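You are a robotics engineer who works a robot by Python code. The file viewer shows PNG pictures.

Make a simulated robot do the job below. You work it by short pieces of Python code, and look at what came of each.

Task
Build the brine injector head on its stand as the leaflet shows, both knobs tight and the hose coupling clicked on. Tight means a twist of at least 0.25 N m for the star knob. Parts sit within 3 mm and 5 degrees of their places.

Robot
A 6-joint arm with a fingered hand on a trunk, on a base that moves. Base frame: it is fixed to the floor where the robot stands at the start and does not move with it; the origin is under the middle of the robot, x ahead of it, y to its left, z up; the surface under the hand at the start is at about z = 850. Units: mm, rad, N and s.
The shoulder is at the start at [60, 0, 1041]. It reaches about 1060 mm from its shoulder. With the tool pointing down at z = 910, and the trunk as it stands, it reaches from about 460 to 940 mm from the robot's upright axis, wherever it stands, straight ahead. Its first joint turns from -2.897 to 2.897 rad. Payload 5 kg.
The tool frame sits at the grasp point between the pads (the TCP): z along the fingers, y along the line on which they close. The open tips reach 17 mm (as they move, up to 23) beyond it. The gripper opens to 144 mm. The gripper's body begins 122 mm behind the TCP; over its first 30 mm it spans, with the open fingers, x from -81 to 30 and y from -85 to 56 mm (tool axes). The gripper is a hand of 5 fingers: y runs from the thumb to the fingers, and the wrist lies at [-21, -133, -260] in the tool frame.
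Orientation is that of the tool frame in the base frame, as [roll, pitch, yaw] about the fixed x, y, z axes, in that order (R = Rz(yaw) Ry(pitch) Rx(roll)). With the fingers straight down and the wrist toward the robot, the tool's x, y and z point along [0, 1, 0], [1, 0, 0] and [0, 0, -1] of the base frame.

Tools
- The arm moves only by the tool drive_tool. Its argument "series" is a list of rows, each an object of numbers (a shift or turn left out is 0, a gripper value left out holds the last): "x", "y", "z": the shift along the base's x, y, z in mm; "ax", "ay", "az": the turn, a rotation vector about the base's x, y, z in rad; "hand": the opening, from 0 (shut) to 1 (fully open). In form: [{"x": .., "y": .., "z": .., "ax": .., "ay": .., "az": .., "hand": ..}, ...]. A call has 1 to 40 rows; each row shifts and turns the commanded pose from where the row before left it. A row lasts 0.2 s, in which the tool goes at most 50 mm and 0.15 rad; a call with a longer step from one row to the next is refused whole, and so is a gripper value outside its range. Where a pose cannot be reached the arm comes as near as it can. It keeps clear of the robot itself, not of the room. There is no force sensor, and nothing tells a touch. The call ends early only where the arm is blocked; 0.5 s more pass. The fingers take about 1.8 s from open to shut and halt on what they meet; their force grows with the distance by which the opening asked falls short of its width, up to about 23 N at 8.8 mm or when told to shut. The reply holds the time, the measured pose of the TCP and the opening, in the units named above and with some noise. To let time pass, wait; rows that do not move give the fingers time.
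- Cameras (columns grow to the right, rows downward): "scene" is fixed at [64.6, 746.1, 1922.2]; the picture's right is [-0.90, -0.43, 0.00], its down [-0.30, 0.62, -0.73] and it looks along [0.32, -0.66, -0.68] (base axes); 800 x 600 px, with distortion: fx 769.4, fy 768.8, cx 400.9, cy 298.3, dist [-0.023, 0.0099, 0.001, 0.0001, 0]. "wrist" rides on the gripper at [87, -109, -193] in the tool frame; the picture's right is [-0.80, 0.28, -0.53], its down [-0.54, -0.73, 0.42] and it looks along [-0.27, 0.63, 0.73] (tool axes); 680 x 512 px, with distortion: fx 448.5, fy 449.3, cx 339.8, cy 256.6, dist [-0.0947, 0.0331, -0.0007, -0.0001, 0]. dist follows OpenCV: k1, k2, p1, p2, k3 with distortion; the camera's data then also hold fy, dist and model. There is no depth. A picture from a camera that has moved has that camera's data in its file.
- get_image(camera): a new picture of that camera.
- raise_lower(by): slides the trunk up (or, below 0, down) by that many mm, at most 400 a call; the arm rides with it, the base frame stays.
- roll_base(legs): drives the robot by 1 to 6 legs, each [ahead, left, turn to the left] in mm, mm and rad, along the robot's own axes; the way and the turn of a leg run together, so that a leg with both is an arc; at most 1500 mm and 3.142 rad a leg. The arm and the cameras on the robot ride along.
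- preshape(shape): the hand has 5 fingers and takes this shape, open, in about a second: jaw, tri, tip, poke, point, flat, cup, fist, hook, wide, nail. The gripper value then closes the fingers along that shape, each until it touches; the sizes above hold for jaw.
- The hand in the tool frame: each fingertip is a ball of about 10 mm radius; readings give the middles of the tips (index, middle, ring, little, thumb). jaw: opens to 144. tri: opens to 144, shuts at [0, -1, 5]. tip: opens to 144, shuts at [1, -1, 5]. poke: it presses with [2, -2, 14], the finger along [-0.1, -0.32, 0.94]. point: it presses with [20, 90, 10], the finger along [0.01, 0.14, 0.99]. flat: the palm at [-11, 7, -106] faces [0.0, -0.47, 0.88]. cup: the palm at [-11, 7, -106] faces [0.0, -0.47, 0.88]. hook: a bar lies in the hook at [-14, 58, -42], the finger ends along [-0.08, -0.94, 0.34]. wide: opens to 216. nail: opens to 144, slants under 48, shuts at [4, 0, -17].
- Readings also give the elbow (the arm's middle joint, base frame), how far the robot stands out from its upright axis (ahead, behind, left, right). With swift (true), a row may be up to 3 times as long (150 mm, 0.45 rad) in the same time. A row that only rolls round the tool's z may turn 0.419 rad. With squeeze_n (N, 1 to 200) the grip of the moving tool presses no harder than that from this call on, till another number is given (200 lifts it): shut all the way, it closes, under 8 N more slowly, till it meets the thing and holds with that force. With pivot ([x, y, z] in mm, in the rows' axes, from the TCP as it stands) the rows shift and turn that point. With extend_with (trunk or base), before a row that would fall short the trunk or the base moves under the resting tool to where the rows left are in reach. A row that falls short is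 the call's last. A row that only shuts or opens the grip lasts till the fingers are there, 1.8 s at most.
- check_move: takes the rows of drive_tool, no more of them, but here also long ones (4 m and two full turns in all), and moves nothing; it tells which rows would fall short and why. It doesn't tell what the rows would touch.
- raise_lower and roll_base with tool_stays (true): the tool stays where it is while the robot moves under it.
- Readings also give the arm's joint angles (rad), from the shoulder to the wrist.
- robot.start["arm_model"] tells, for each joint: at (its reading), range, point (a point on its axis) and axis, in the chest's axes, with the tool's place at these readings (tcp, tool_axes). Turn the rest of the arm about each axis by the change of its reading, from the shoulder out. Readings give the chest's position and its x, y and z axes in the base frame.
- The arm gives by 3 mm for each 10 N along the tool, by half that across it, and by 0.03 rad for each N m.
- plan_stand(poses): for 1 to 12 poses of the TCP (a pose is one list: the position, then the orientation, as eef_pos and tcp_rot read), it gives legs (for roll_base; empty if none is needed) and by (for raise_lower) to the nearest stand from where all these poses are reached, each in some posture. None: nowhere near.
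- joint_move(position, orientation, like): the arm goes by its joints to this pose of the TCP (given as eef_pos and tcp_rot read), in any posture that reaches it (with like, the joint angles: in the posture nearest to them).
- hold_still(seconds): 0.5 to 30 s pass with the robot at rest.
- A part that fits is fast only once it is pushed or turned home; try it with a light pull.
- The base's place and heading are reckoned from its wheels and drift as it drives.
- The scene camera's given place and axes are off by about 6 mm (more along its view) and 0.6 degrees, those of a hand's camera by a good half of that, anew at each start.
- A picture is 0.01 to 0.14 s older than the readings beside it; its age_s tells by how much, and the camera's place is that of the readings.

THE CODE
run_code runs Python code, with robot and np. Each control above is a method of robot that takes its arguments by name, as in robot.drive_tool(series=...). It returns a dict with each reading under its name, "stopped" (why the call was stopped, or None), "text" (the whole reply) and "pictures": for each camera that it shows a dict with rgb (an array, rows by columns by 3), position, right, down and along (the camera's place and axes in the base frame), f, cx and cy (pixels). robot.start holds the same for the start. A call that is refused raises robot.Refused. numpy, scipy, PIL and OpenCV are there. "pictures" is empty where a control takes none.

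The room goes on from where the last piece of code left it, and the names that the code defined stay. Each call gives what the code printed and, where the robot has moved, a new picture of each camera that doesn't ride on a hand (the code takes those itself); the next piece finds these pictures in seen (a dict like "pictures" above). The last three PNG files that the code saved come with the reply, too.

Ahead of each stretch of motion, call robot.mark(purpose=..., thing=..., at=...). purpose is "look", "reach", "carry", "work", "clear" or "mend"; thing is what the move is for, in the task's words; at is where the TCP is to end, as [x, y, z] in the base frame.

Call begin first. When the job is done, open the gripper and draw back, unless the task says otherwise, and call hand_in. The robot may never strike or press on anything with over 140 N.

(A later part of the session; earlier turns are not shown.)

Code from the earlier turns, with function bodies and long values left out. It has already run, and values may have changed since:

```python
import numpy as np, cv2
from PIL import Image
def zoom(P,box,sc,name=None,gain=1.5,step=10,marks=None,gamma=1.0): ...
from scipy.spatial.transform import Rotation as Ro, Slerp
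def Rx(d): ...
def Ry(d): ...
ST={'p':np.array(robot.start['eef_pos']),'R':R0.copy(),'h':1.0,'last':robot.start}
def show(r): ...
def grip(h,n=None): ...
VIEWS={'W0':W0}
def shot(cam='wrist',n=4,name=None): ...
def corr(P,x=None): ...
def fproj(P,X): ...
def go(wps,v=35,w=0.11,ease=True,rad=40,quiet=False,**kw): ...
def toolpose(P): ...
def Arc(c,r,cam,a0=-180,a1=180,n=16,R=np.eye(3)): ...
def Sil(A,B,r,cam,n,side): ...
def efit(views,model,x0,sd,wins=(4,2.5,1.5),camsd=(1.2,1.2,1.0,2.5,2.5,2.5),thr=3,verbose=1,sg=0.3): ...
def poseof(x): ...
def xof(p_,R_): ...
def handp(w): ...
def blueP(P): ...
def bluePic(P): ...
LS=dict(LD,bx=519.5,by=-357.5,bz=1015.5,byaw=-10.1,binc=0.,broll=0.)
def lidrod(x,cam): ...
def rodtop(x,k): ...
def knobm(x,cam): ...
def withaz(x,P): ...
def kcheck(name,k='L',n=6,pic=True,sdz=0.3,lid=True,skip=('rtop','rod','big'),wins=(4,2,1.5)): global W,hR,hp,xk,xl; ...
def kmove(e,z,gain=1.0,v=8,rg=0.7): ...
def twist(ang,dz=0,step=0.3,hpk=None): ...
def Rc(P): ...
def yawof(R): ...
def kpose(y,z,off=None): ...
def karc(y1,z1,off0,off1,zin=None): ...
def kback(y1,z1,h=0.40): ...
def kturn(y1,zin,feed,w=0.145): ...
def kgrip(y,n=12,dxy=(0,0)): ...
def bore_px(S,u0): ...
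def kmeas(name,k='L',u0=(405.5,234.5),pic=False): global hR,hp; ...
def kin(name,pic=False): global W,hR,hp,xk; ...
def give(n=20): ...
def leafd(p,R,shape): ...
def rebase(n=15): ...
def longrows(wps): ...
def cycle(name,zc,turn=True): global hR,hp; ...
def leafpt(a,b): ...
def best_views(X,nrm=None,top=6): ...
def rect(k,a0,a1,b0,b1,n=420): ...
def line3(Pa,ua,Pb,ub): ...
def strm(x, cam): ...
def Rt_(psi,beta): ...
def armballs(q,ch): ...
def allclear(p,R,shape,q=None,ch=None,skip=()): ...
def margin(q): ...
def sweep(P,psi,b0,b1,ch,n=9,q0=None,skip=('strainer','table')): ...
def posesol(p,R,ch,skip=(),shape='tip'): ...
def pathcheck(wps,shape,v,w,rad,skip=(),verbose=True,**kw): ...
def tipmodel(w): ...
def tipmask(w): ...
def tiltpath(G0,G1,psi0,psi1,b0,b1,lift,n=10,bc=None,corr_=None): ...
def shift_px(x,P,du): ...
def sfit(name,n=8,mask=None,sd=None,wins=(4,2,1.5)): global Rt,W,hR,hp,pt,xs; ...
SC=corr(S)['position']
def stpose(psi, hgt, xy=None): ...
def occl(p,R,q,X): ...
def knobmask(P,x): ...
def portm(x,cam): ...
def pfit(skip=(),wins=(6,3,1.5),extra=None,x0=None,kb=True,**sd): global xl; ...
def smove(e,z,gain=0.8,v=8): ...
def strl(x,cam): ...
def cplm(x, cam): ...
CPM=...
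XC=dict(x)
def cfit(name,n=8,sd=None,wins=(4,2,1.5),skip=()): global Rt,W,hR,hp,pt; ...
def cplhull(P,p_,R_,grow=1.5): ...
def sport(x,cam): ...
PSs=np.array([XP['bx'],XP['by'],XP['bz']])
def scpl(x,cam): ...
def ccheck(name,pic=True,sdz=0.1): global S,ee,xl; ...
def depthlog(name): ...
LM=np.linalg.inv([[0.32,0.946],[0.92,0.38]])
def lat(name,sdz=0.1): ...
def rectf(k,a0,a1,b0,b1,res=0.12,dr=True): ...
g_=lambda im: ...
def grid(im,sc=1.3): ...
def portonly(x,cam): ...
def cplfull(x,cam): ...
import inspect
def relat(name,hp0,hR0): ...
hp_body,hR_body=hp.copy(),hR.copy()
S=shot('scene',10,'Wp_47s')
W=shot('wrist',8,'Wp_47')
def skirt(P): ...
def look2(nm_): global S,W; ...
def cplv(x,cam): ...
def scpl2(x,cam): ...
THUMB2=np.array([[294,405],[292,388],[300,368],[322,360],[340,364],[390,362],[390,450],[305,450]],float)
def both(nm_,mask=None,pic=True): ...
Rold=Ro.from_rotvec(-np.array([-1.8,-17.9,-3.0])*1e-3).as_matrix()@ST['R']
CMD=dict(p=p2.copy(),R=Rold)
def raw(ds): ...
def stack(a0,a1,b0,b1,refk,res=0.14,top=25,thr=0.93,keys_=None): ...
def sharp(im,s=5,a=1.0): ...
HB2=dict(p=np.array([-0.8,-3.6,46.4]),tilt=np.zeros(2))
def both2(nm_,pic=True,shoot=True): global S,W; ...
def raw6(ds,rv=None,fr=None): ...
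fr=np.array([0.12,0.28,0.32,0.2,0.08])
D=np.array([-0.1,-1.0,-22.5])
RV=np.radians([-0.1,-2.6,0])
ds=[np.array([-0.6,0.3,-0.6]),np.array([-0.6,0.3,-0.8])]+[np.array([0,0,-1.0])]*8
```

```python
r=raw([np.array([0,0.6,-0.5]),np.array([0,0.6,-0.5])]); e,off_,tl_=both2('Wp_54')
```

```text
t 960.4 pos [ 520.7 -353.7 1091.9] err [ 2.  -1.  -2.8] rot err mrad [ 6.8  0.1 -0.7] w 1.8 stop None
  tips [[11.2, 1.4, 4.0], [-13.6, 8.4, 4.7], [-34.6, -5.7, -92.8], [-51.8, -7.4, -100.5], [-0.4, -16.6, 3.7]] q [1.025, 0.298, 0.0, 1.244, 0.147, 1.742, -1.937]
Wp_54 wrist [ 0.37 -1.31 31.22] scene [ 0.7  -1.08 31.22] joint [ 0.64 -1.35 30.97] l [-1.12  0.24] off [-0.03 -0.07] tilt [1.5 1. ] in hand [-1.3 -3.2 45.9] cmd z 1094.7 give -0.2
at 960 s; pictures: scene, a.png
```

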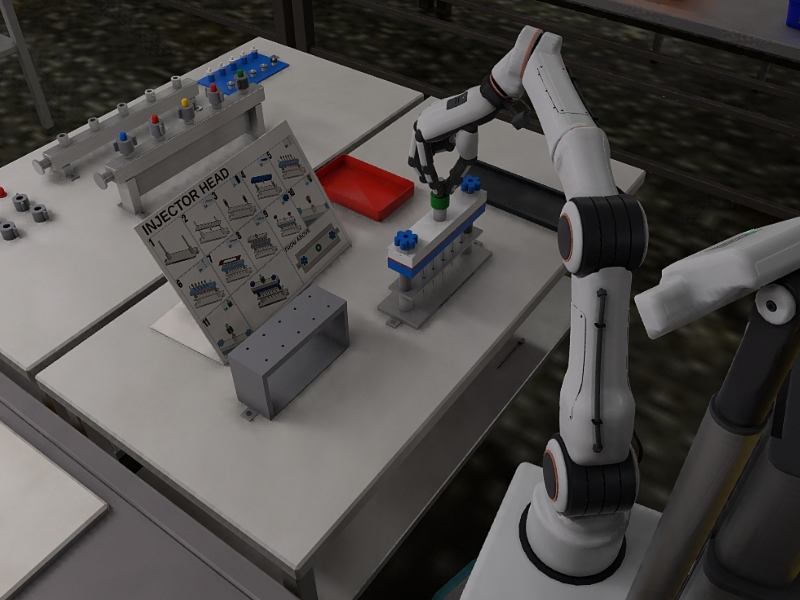

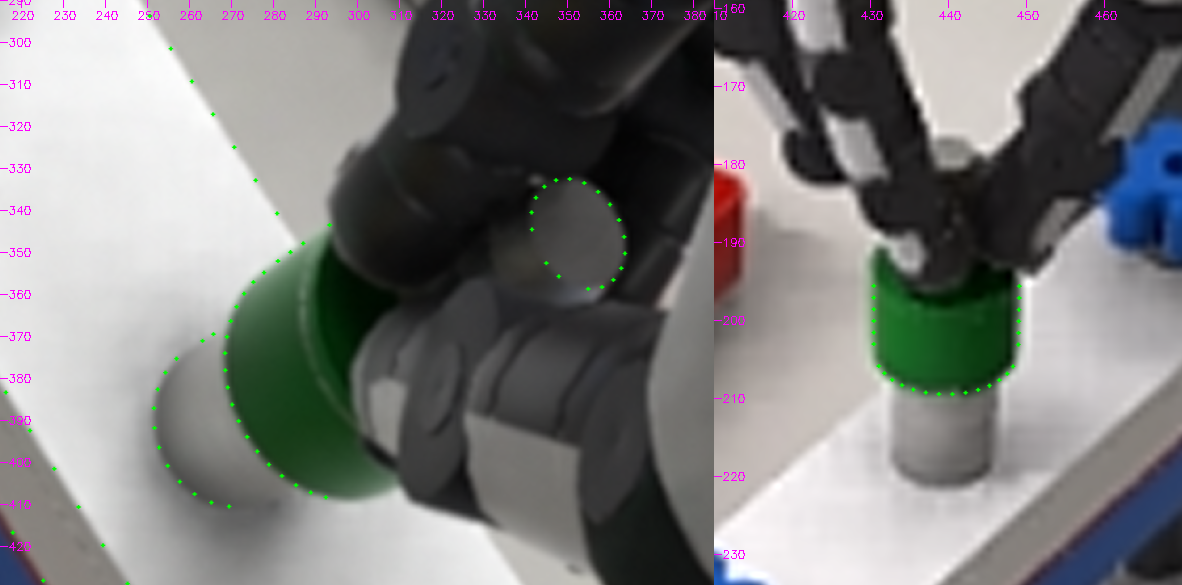

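```python
r=raw([np.array([0,0,-1.0])]*7); e,off_,tl_=both2('Wp_55')
```

```text
t 962.3 pos [ 521.6 -354.5 1085.7] err [ 2.9 -1.8 -2. ] rot err mrad [ 3.7 -3.1  0.4] w 2.4 stop None
  tips [[12.6, 2.1, 4.5], [-12.2, 9.6, 5.5], [-34.6, -5.7, -92.8], [-51.8, -7.4, -100.5], [0.0, -16.2, 3.5]] q [1.025, 0.297, 0.0, 1.264, 0.157, 1.724, -1.941]
Wp_55 wrist [ 1.22 -0.22 24.  ] scene [ 1.92 -0.58 24.  ] joint [ 1.47 -0.25 24.05] l [0.18 1.55] off [0.96 0.96] tilt [-1.4 -0.1] in hand [-0.3 -2.6 46.4] cmd z 1087.7 give 0.1
at 962 s; pictures: scene, a.png
```

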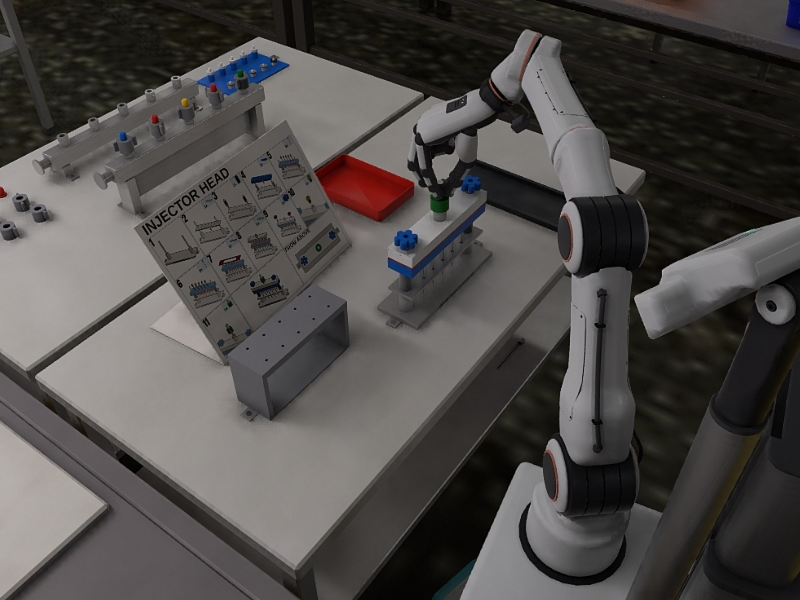

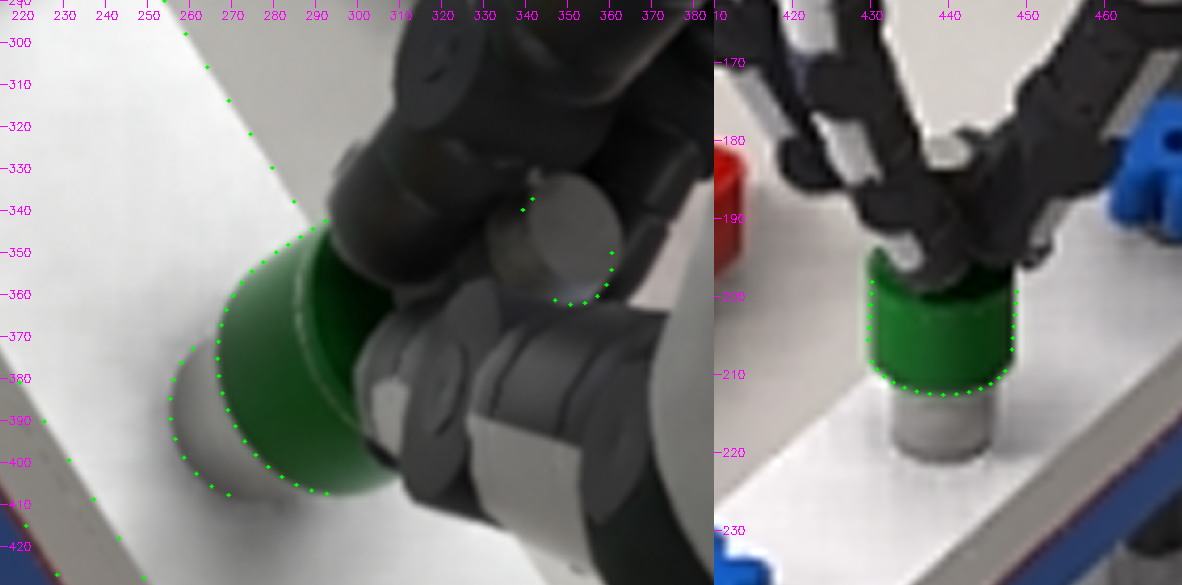

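```python
src_=inspect.getsource(both2).replace("dict(a=0,b=0,dx=0,dy=0,dz=0),dict(a=3,b=3,dx=1,dy=1,dz=0.4),wins=(5,2.5,1.5)","dict(a=HB2['a'],b=HB2['b'],dx=0,dy=0,dz=0),dict(a=3,b=3,dx=1,dy=1,dz=0.4),wins=(3,2,1.5)")
HB2.update(a=-1.0,b=1.5,p=np.array([-0.5,-3.0,46.0])); exec(src_); BOTH2_SRC=src_
for k_ in ('Wp_53','Wp_54','Wp_55'): both2(k_,True,False)
```

```text
Wp_53 wrist [-0.04 -2.74 32.59] scene [-0.17 -0.5  32.59] joint [ 0.77 -2.91 31.07] l [-2.61 -0.34] off [-0.01 -1.66] tilt [1.4 0.8] in hand [-1.  -3.2 45.6] cmd z 1087.7 give 7.9
Wp_54 wrist [ 0.35 -1.27 31.43] scene [ 0.69 -0.76 31.43] joint [ 0.74 -1.34 30.98] l [-1.09  0.34] off [ 0.09 -0.09] tilt [0.9 0.9] in hand [-1.3 -3.2 45.7] cmd z 1087.7 give 6.8
Wp_55 wrist [ 1.1  -0.19 24.29] scene [ 1.85 -0.27 24.29] joint [ 1.48 -0.24 24.13] l [0.17 1.59] off [1.03 0.93] tilt [-1.6  0. ] in hand [-0.2 -2.7 46.1] cmd z 1087.7 give 0.1
at 962 s; pictures: a.png
```

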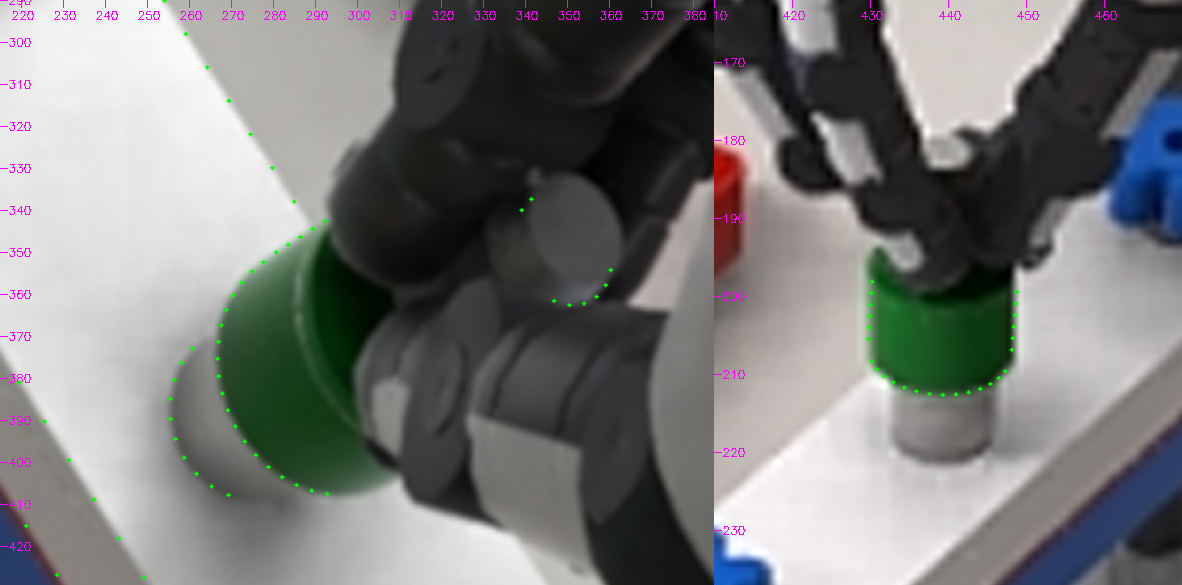

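```python
old="x,oc_=efit([dict(P=Wv,fix=True,mask=mask)],mdl,dict(a=HB2['a'],b=HB2['b'],dx=0,dy=0,dz=0),dict(a=3,b=3,dx=1,dy=1,dz=0.4),wins=(3,2,1.5),verbose=0); pc2,Rc_2=pose(x)"
new="""best=None
    for a0,b0,dx0,dy0 in ((-1,1.5,0,0),(-1,1.5,0,1.2),(0,0,0,1.2),(0,0,0,0),(0,2,0,1.8),(-1,1,-1,0.8),(-1,1,1,0.8),(0,0,0,-1)):
        x,oc_=efit([dict(P=Wv,fix=True,mask=mask)],mdl,dict(a=a0,b=b0,dx=dx0,dy=dy0,dz=0),dict(a=3,b=3,dx=1.5,dy=1.5,dz=0.4),wins=(3,2,1.2),verbose=0)
        if best is None or oc_[0]['ok'].sum()>best[1][0]['ok'].sum(): best=(x,oc_)
    x,oc_=best; pc2,Rc_2=pose(x)"""
assert old in BOTH2_SRC
BOTH2_SRC=BOTH2_SRC.replace(old,new); exec(BOTH2_SRC)
for k_ in ('Wp_52','Wp_53','Wp_54','Wp_55'): both2(k_,True,False)
```

```text
Wp_52 wrist [ 1.59 -2.02 41.16] scene [ 2.1  -1.76 41.16] joint [ 1.97 -2.08 40.84] l [-1.41  1.26] off [ 1.41 -0.87] tilt [1.1 1.3] in hand [-1.  -3.7 45.8] cmd z 1087.7 give 15.9
Wp_53 wrist [ 0.02 -2.74 32.45] scene [-0.11 -0.63 32.45] joint [ 0.78 -2.9  31.03] l [-2.59 -0.34] off [-0.02 -1.64] tilt [1.5 0.8] in hand [-1.  -3.2 45.7] cmd z 1087.7 give 7.9
Wp_54 wrist [ 0.3  -1.28 31.36] scene [ 0.65 -0.92 31.36] joint [ 0.64 -1.34 31.02] l [-1.11  0.24] off [-0.02 -0.07] tilt [1.5 1.1] in hand [-1.3 -3.3 45.7] cmd z 1087.7 give 6.8
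Wp_55 wrist [ 0.36 -0.13 24.63] scene [ 0.86  0.28 24.63] joint [ 0.79 -0.19 24.21] l [-0.01  0.9 ] off [0.24 1.01] tilt [2.1 0.3] in hand [ 0.1 -3.3 45.7] cmd z 1087.7 give 0.1
at 962 s; pictures: a.png
```

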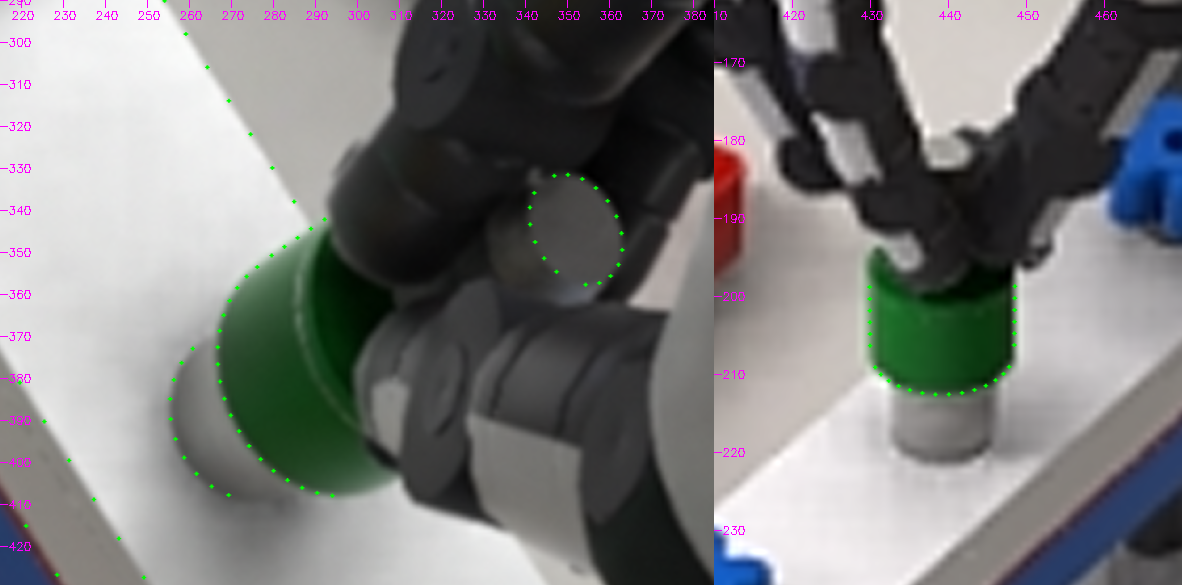

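```python
r=raw([np.array([-0.3,-0.3,-1.0])]*2+[np.array([0,0,-1.0])]*4); e,off_,tl_=both2('Wp_56')
```

```text
t 963.8 pos [ 519.  -355.5 1079.6] err [ 0.9 -2.2 -2.1] rot err mrad [ 3.7 -3.1  0.4] w 2.0 stop None
  tips [[13.4, 1.6, 4.8], [-10.2, 11.0, 5.5], [-34.6, -5.7, -92.8], [-51.8, -7.4, -100.5], [0.1, -16.1, 4.6]] q [1.028, 0.295, 0.0, 1.279, 0.164, 1.712, -1.948]
Wp_56 wrist [-1.48 -0.44 18.95] scene [-0.85 -0.28 18.95] joint [-1.07 -0.51 18.65] l [-0.89 -0.89] off [-1.57  0.68] tilt [1.9 0.1] in hand [ 0.7 -3.4 45.8] cmd z 1081.7 give 0.2
at 964 s; pictures: scene, a.png
```

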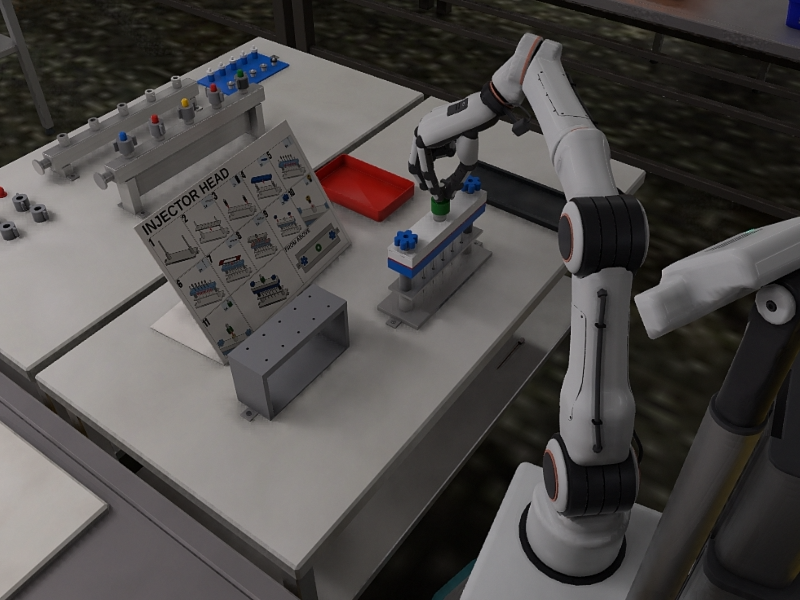

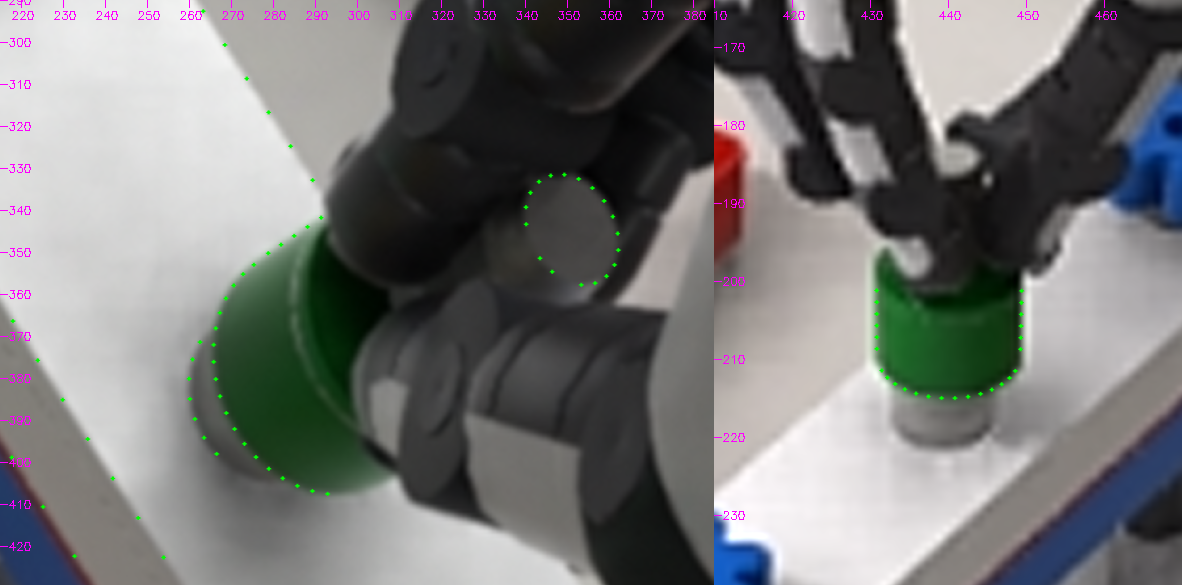

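```python
r=raw([np.array([0.35,-0.1,-0.6])]*2+[np.array([0,0,-0.8])]*4); e,off_,tl_=both2('Wp_57')
```

```text
t 965.3 pos [ 520.2 -355.9 1075.8] err [ 1.4 -2.4 -1.5] rot err mrad [ 3.7 -3.1  0.4] w 1.5 stop None
  tips [[13.3, 4.8, 6.5], [-14.5, 7.2, 3.6], [-34.6, -5.7, -92.8], [-51.8, -7.4, -100.5], [0.2, -14.5, 2.7]] q [1.025, 0.295, 0.0, 1.29, 0.169, 1.7, -1.946]
Wp_57 wrist [ 1.16 -0.94 15.24] scene [ 1.77 -0.58 15.24] joint [ 1.64 -1.01 14.82] l [-0.51  1.41] off [1.14 0.17] tilt [-1.6  1.9] in hand [-0.3 -1.9 46. ] cmd z 1077.3 give 1.3
at 965 s; pictures: scene, a.png
```

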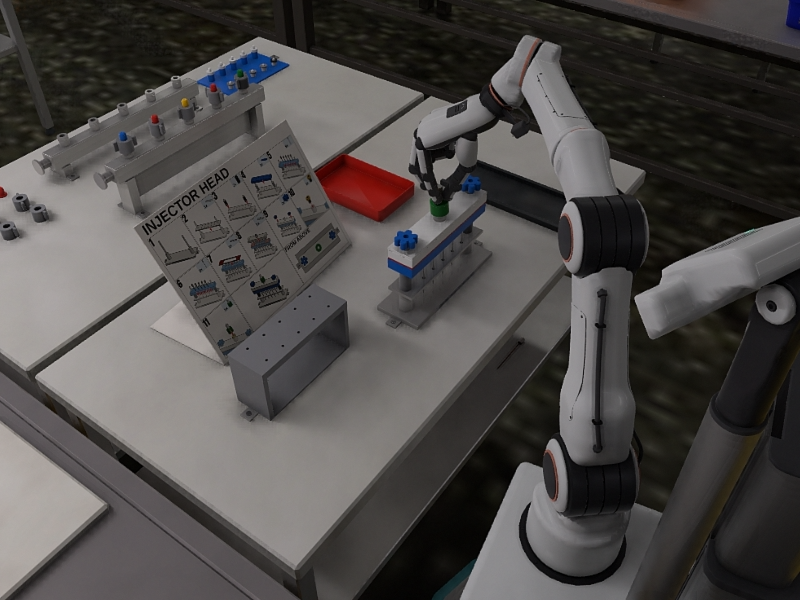

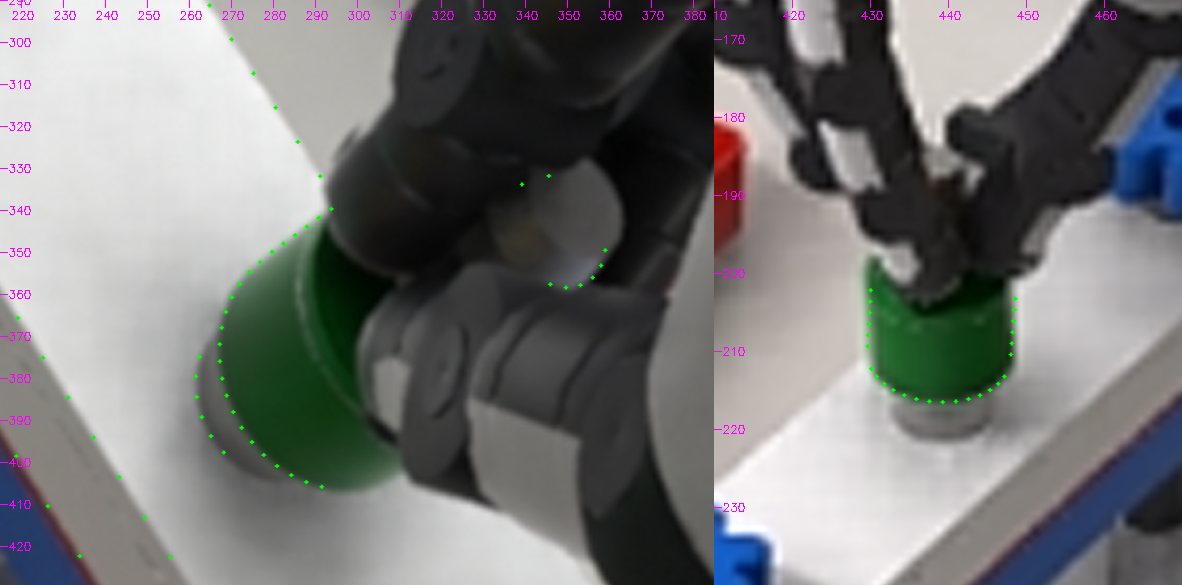

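```python
robot.mark(purpose='work',thing='hose coupling',at=[float(v) for v in CMD['p']+[-1.5,0,-16]])
r=raw([np.array([-0.3,0,-1.0])]*3+[np.array([-0.15,0,-2.2])]*6); e,off_,tl_=both2('Wp_58')
```

```text
t 967.3 pos [ 519.1 -354.1 1074.8] err [ 2.1 -0.6 13.7] rot err mrad [  1.9 -18.7  -1.3] w 1.6 stop None
  tips [[13.5, 3.1, 5.8], [-14.5, 7.2, 3.6], [-34.6, -5.7, -92.8], [-51.8, -7.4, -100.5], [0.2, -14.5, 2.7]] q [1.031, 0.284, 0.0, 1.314, 0.195, 1.679, -1.958]
Wp_58 wrist [-4.02 -0.08 14.34] scene [ 0.44  0.12 14.34] joint [-1.44 -0.48 12.86] l [-1.36  0.45] off [ 0.36 -0.46] tilt [3.2 1.7] in hand [ 1.  -6.  45.6] cmd z 1061.1 give 16.4
at 968 s; pictures: scene, a.png
```

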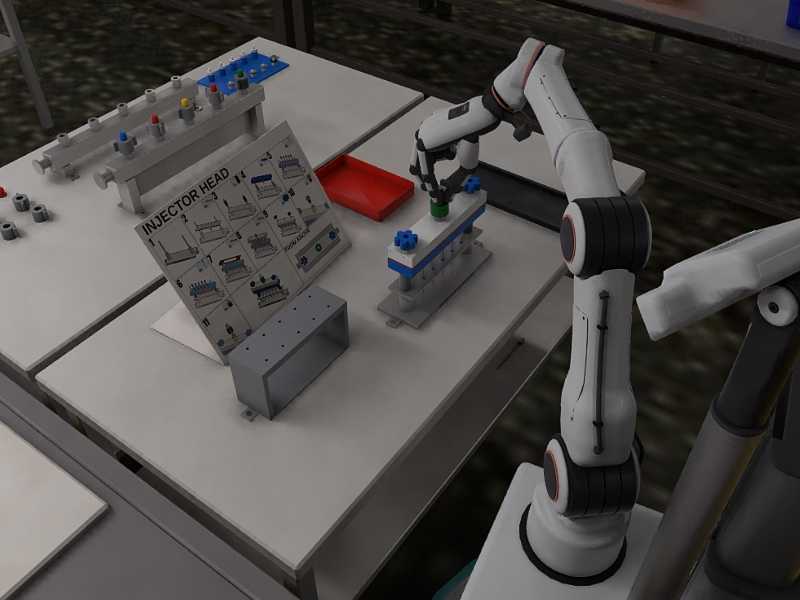

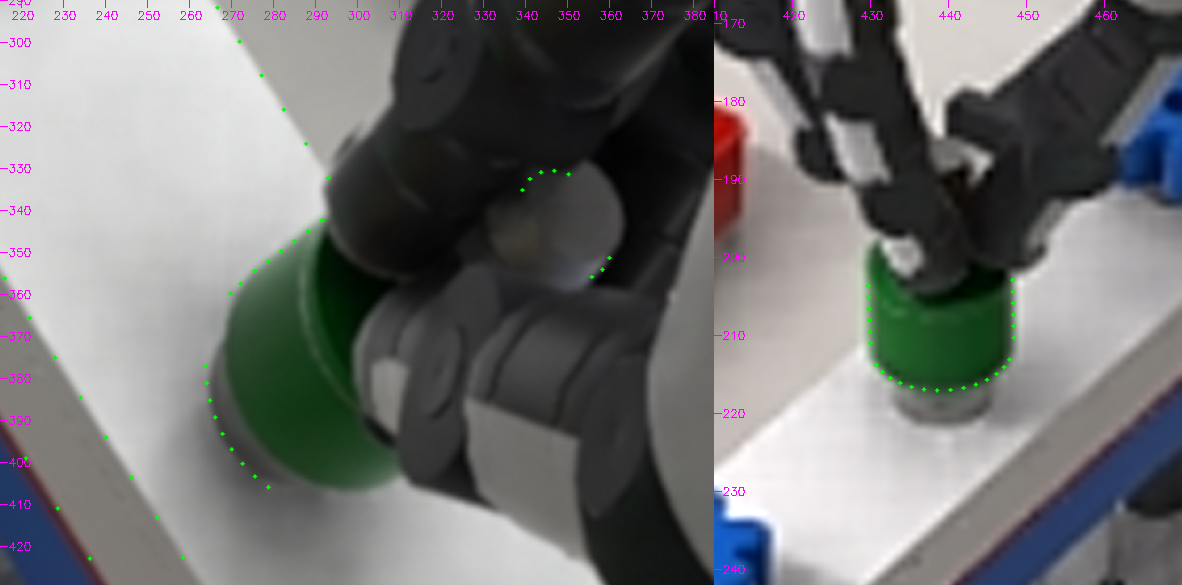

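```python
print(skirt(VIEWS['Wp_58s']))
tg_=np.array([518.6,-353.5,1081.6]); d=tg_-CMD['p']
robot.mark(purpose='work',thing='hose coupling',at=[float(v) for v in tg_])
r=raw([d*f for f in (0.15,0.3,0.3,0.15,0.06,0.04)])
look2('Wp_59')
```

```text
(217.24, 438.54)
t 969.3 pos [ 520.7 -354.9 1080.8] err [ 2.1 -1.4 -0.8] rot err mrad [ 3.9 -0.9  1.3] w 1.6 stop None
  tips [[13.4, 3.4, 5.7], [-14.5, 7.2, 3.6], [-34.6, -5.7, -92.8], [-51.8, -7.4, -100.5], [0.8, -13.5, 3.4]] q [1.025, 0.295, 0.0, 1.279, 0.164, 1.71, -1.944]
Wp_59 skirt row, col (214.89, 438.42)
  give mrad [ 5.2 -0.2  0.1] pos [ 1.1 -1.4 -3. ]
at 969 s; pictures: scene, b.png
```

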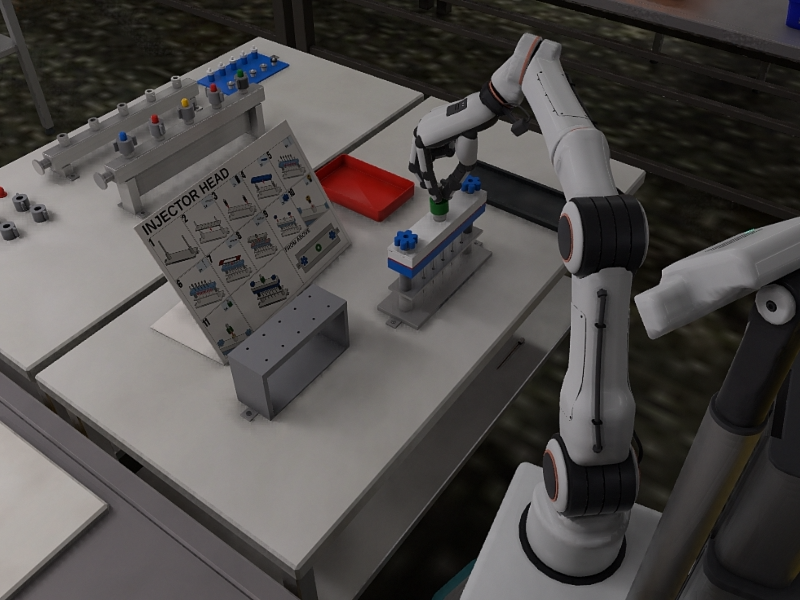

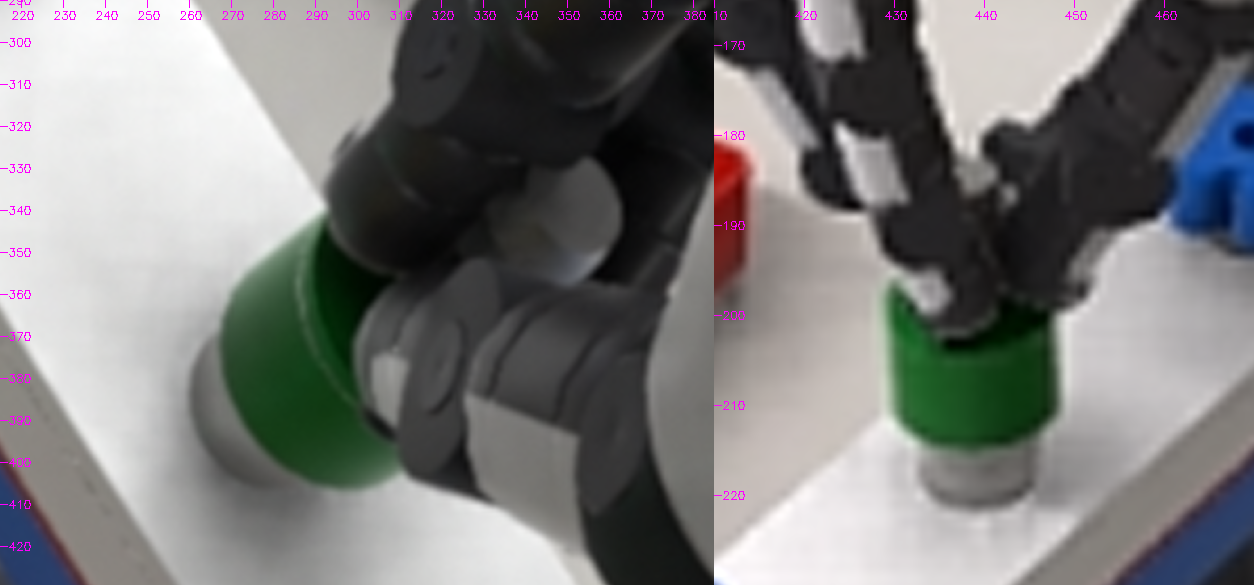

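```python
robot.mark(purpose='mend',thing='hose coupling',at=[519.2,-354.0,1054.6])
r=raw([np.array(d,float) for d in ([-0.3,0,-2],[-0.4,0,-3],[-0.3,0,-4],[-0.2,0,-4],[0,0,0],[0,0,0],[0.2,0,4],[0.2,0,4.8])])
r=grip(0.31)
S=shot('scene',10,'Wp_60s'); print(skirt(S))
ST['p'],ST['R']=CMD['p'].copy(),CMD['R'].copy()
go([(np.array([519.2,-354.0,1054.6]),Rold)],v=10,w=0.1,rad=0); CMD['p'],CMD['R']=ST['p'].copy(),ST['R'].copy()
hp,hR=hp_body.copy(),hR_body.copy()
l,dep,gv=lat('Wp_61',sdz=0.6); print('xy',(LM@l).round(2),skirt(S))
```

```text
t 971.3 pos [ 519.4 -355.5 1076.2] err [ 1.6 -2.  -1.2] rot err mrad [ 6.5 -2.1  0.4] w 1.6 stop None
  tips [[13.4, 3.4, 5.7], [-14.5, 7.2, 3.6], [-34.6, -5.7, -92.8], [-51.8, -7.4, -100.5], [0.8, -13.5, 3.4]] q [1.028, 0.297, 0.0, 1.288, 0.171, 1.703, -1.95]
t 972.5 pos [ 519.8 -356.  1075.4] err [ 2.  -2.5 -2. ] rot err mrad [ 5.2 -1.5  0.4] w 45.1 stop None
  tips [[13.4, 32.3, 6.9], [-12.3, 33.1, 5.7], [-34.7, -9.6, -79.1], [-52.3, -12.0, -87.8], [0.4, -33.9, 3.9]] q [1.028, 0.297, 0.0, 1.29, 0.169, 1.702, -1.95]
(216.97, 439.29)
t 973.6 pos [ 521.3 -355.4 1051.7] err [ 2.1 -1.4 -2.9] rot err mrad [ 3.6 -6.4 -2.1] w 44.8 stop None
  tips [[12.3, 32.0, 5.4], [-12.3, 33.1, 5.7], [-34.7, -9.6, -79.1], [-52.3, -12.0, -87.8], [0.4, -33.9, 3.9]] q [1.009, 0.312, 0.0, 1.312, 0.148, 1.667, -1.929]
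l_w -1.51 l_s -0.38 depth -23.43 (joint -23.94) cmd z 1054.60 give -1.11 tilt [0.4 0.2] in hand [ 0.6 -2.6 22.4] [0.   0.02]
xy [ 0.29 -1.69] (216.94, 439.24)
at 974 s; pictures: scene, a.png
```

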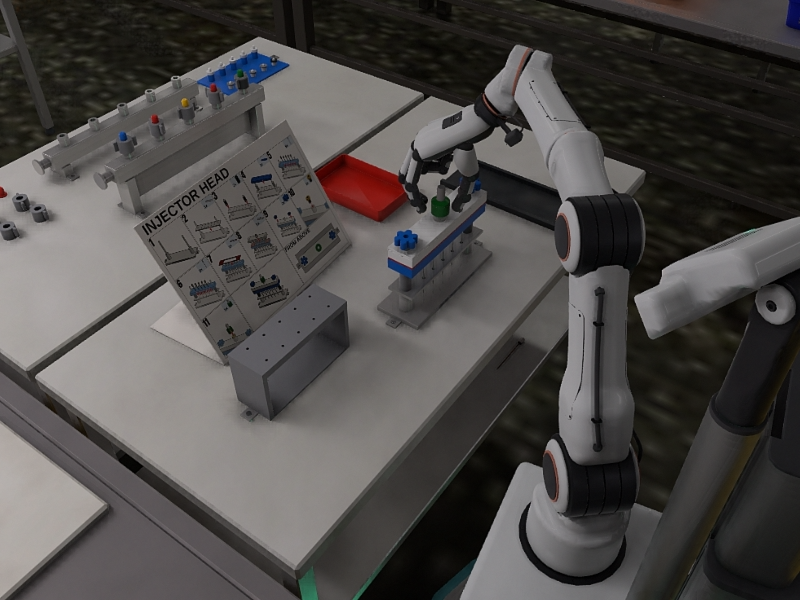

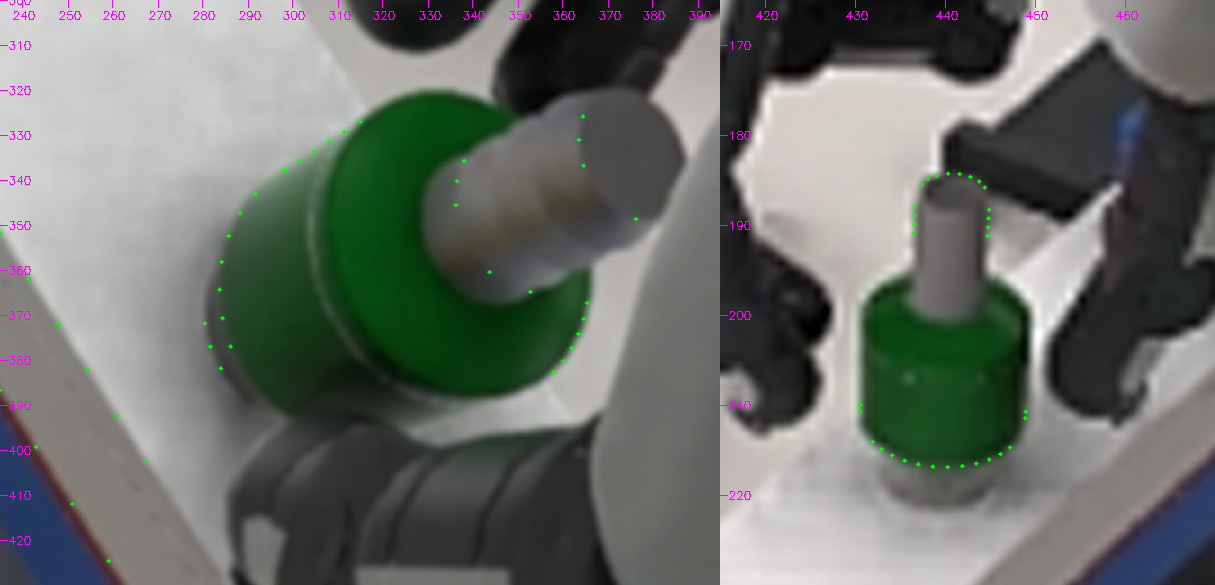

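```python
r=grip(0.0,200)
robot.mark(purpose='work',thing='hose coupling',at=[519.0,-354.0,1058.8])
r=raw([np.array([-0.2,0,2.0]),np.array([0,0,2.2])])
l,dep,gv=lat('Wp_62',sdz=0.6); print('xy',(LM@l).round(2),skirt(S))
```

```text
t 974.9 pos [ 521.  -355.3 1051.9] err [ 1.8 -1.3 -2.7] rot err mrad [ 1.7 -7.  -2.1] w 26.1 stop None
  tips [[11.7, 20.5, 4.5], [-13.2, 22.7, 6.0], [-34.8, -9.9, -80.9], [-51.3, -11.4, -90.2], [0.2, -26.0, 3.8]] q [1.009, 0.311, 0.0, 1.312, 0.148, 1.665, -1.929]
t 975.8 pos [ 521.  -356.2 1055.2] err [ 2.  -2.2 -3.6] rot err mrad [ 3.2 -5.4 -1.1] w 25.6 stop None
  tips [[12.5, 21.0, 5.2], [-12.1, 21.7, 6.6], [-34.5, -8.2, -91.1], [-52.4, -8.0, -97.7], [-0.4, -24.6, 3.9]] q [1.009, 0.312, 0.0, 1.302, 0.143, 1.677, -1.927]
l_w 1.14 l_s 2.56 depth -18.84 (joint -18.76) cmd z 1058.80 give 0.03 tilt [-3.1 -2.2] in hand [ 0.9  0.9 22.5] [-0.02 -0.05]
xy [2.65 0.3 ] (214.75, 439.07)
at 976 s; pictures: scene, a.png
```

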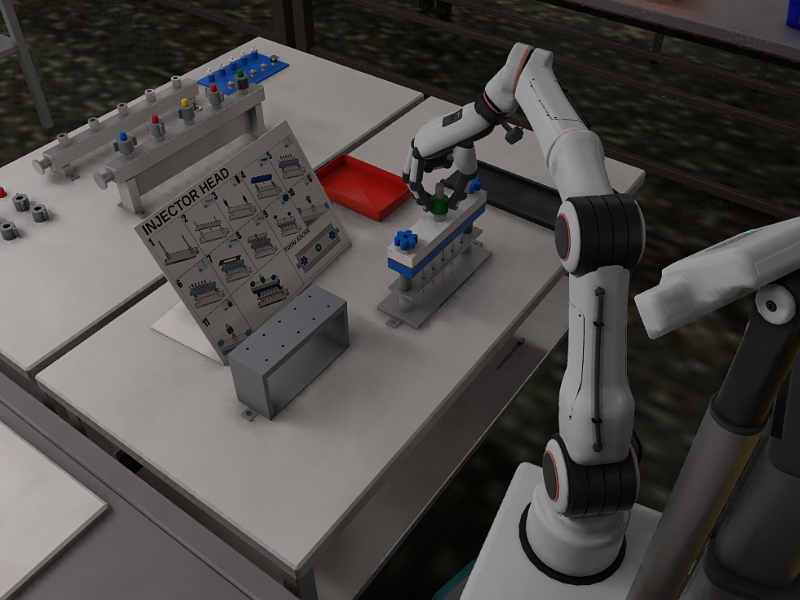

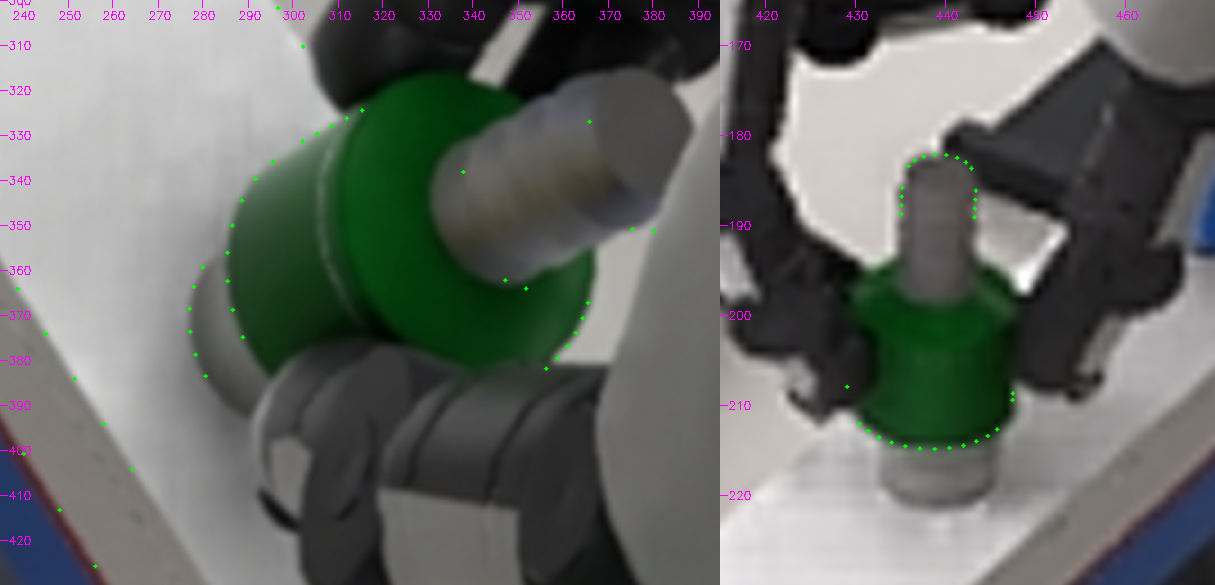

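```python
HB3=dict(p=np.array([0.5,-0.8,22.5]))
def cplv3(x,cam):
    m=cplv(x,cam); p_,R_=poseof(x); A=lambda s:p_+R_@[0,0,s]
    for sd_ in(-1,1): m['back%d'%sd_]=Arc(A(XC['hb']),XC['rb'],cam,*((98,138) if sd_>0 else (-138,-98)),8,R_)
    return m
def scpl3(x,cam):
    p_,R_=poseof(x); A=lambda s:p_+R_@[0,0,s]; m={'foot':Arc(A(0.4),17.5,cam,-62,62,12,R_),'top':Arc(A(58.7),7.0,cam,100,260,8,R_)}
    for sd_ in(-1,1): m['barb%d'%sd_]=Sil(A(47),A(56),7.7,cam,4,sd_); m['side%d'%sd_]=Sil(A(0.5),A(4),17.7,cam,2,sd_)
    return m
s_=BOTH2_SRC.replace('def both2','def both3').replace('mask=[THUMB2]','mask=CPM').replace('HB2[','HB3[').replace('-39+','-17.5+').replace('[0,0,39]','[0,0,17.5]').replace('cplv(','cplv3(').replace('scpl2','scpl3').replace('[0.9,-1.4]','[0.8,-1.05]')
s_=s_.replace("((-1,1.5,0,0),(-1,1.5,0,1.2),(0,0,0,1.2),(0,0,0,0),(0,2,0,1.8),(-1,1,-1,0.8),(-1,1,1,0.8),(0,0,0,-1))","((0,0,0,0),(0,1.5,0,0),(0,1.5,0,1),(0,0,0,1),(0,0,0,-1),(1.5,1,0,0),(-1.5,1,0,0),(0,3,0,0.5),(0,0,1,0),(0,0,-1,0))").replace('(215,290,385,430)','(230,290,400,430)')
exec(s_); BOTH3_SRC=s_
for k_ in ('Wp_40','Wp_44','Wp_61','Wp_62'): both3(k_,False,False)
robot.mark(purpose='mend',thing='hose coupling',at=[518.2,-354.0,1122.8])
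r=raw([np.array(d,float) for d in ([-0.8,0,3],[0,0,8],[0,0,15],[0,0,18],[0,0,14],[0,0,6])])
e,off_,tl_=both3('Wp_63')
```

```text
Wp_40 wrist [-1.01  0.06 15.6 ] scene [-0.11  1.19 15.6 ] joint [-0.05 -0.12 14.54] l [-0.27  0.36] off [-0.21  0.57] tilt [ 0.6 -0.1] in hand [ 0.3 -1.3 22.5] cmd z 1058.8 give -3.6
Wp_44 wrist [-1.79 -0.14 18.85] scene [-1.18  0.91 18.85] joint [-1.03 -0.28 17.93] l [-0.7  -0.74] off [-1.37  0.5 ] tilt [0. 1.] in hand [-1.1 -1.  22.6] cmd z 1058.8 give -0.1
Wp_61 wrist [-0.99 -1.   13.91] scene [-0.19 -1.12 13.91] joint [-0.59 -1.06 13.75] l [-1.26 -0.6 ] off [-0.92 -0.24] tilt [0.4 0.1] in hand [ 0.6 -2.4 22.4] cmd z 1058.8 give -5.6
Wp_62 wrist [ 1.05  0.21 18.74] scene [ 1.96  0.51 18.74] joint [ 1.68  0.11 18.25] l [0.54 2.  ] off [1.45 0.86] tilt [ 1.1 -0.5] in hand [ 0.9  0.  22.3] cmd z 1058.8 give -0.3
t 977.5 pos [ 520.2 -357.2 1121. ] err [ 2.  -3.2 -1.8] rot err mrad [ 3.2 -5.4 -1.1] w 23.5 stop None
  tips [[12.5, 21.0, 5.2], [-12.1, 21.7, 6.6], [-34.6, -7.4, -92.1], [-51.9, -8.8, -99.7], [-0.8, -24.8, 5.1]] q [1.011, 0.34, 0.0, 1.105, 0.049, 1.861, -1.909]
Wp_63 wrist [ 0.8   0.54 83.34] scene [ 1.81  0.6  83.34] joint [ 1.38  0.46 83.02] l [0.77 1.9 ] off [1.21 1.18] tilt [ 0.  -1.2] in hand [ 1.   0.4 22.4] cmd z 1122.8 give -0.4
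at 978 s; pictures: scene, a.png
```

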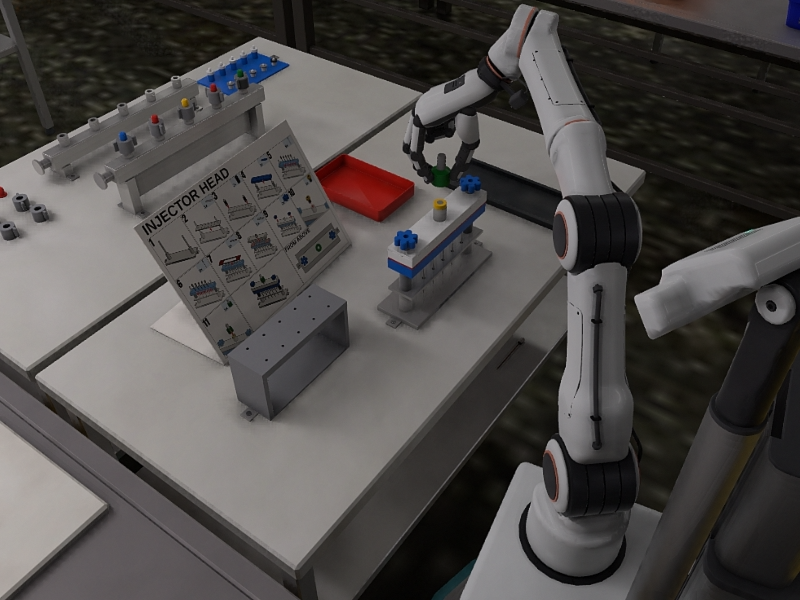

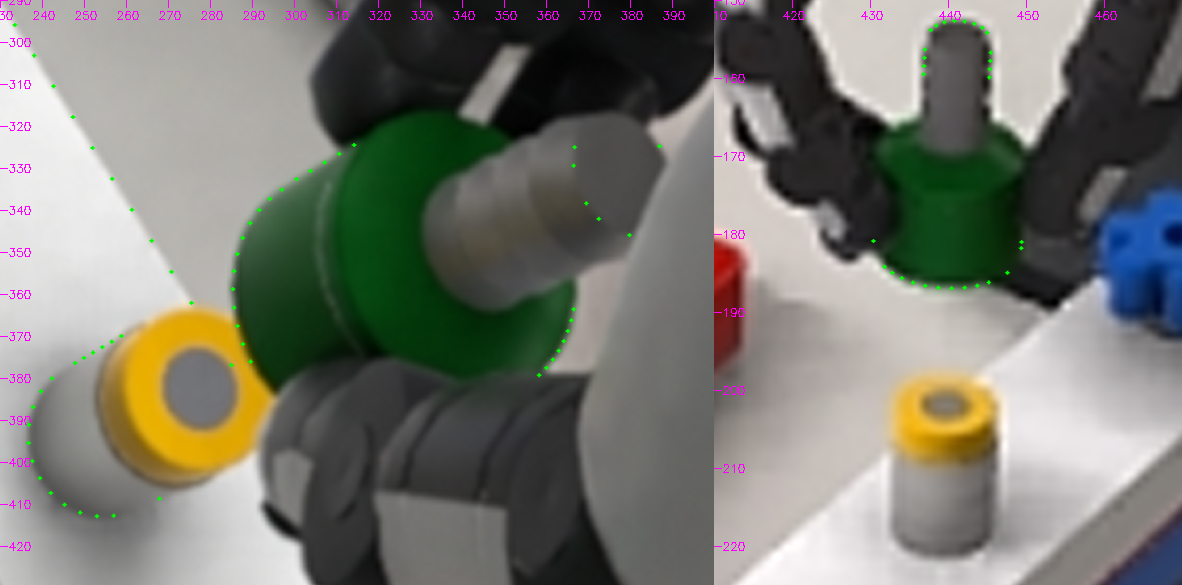

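```python
BOTH3_SRC=BOTH3_SRC.replace('[0.8,-1.05]','[0.85,-0.7]'); exec(BOTH3_SRC); HB3['p']=np.array([0.9,0.0,22.4])
robot.mark(purpose='carry',thing='hose coupling',at=[517.2,-354.6,1054.6])
r=raw([np.array(d,float) for d in ([-0.7,-0.5,-3],[-0.3,-0.2,-9],[0,0,-13],[0,0,-11],[0,0,-6])])
e,off_,tl_=both3('Wp_64')
```

```text
t 978.8 pos [ 519.2 -356.2 1078.3] err [ 2.  -1.5 -2.5] rot err mrad [ 5.1 -4.7 -1.1] w 23.5 stop None
  tips [[12.5, 21.0, 5.2], [-12.1, 21.7, 6.6], [-34.6, -7.4, -92.1], [-51.9, -8.8, -99.7], [-0.8, -24.8, 5.1]] q [1.014, 0.318, 0.0, 1.241, 0.112, 1.742, -1.925]
Wp_64 wrist [-1.12 -0.4  40.6 ] scene [-0.23 -0.05 40.6 ] joint [-0.48 -0.5  40.1 ] l [-0.74 -0.23] off [-0.76 -0.11] tilt [ 0.2 -1.4] in hand [ 1.   0.3 22.4] cmd z 1080.8 give -0.7
at 979 s; pictures: scene, a.png
```

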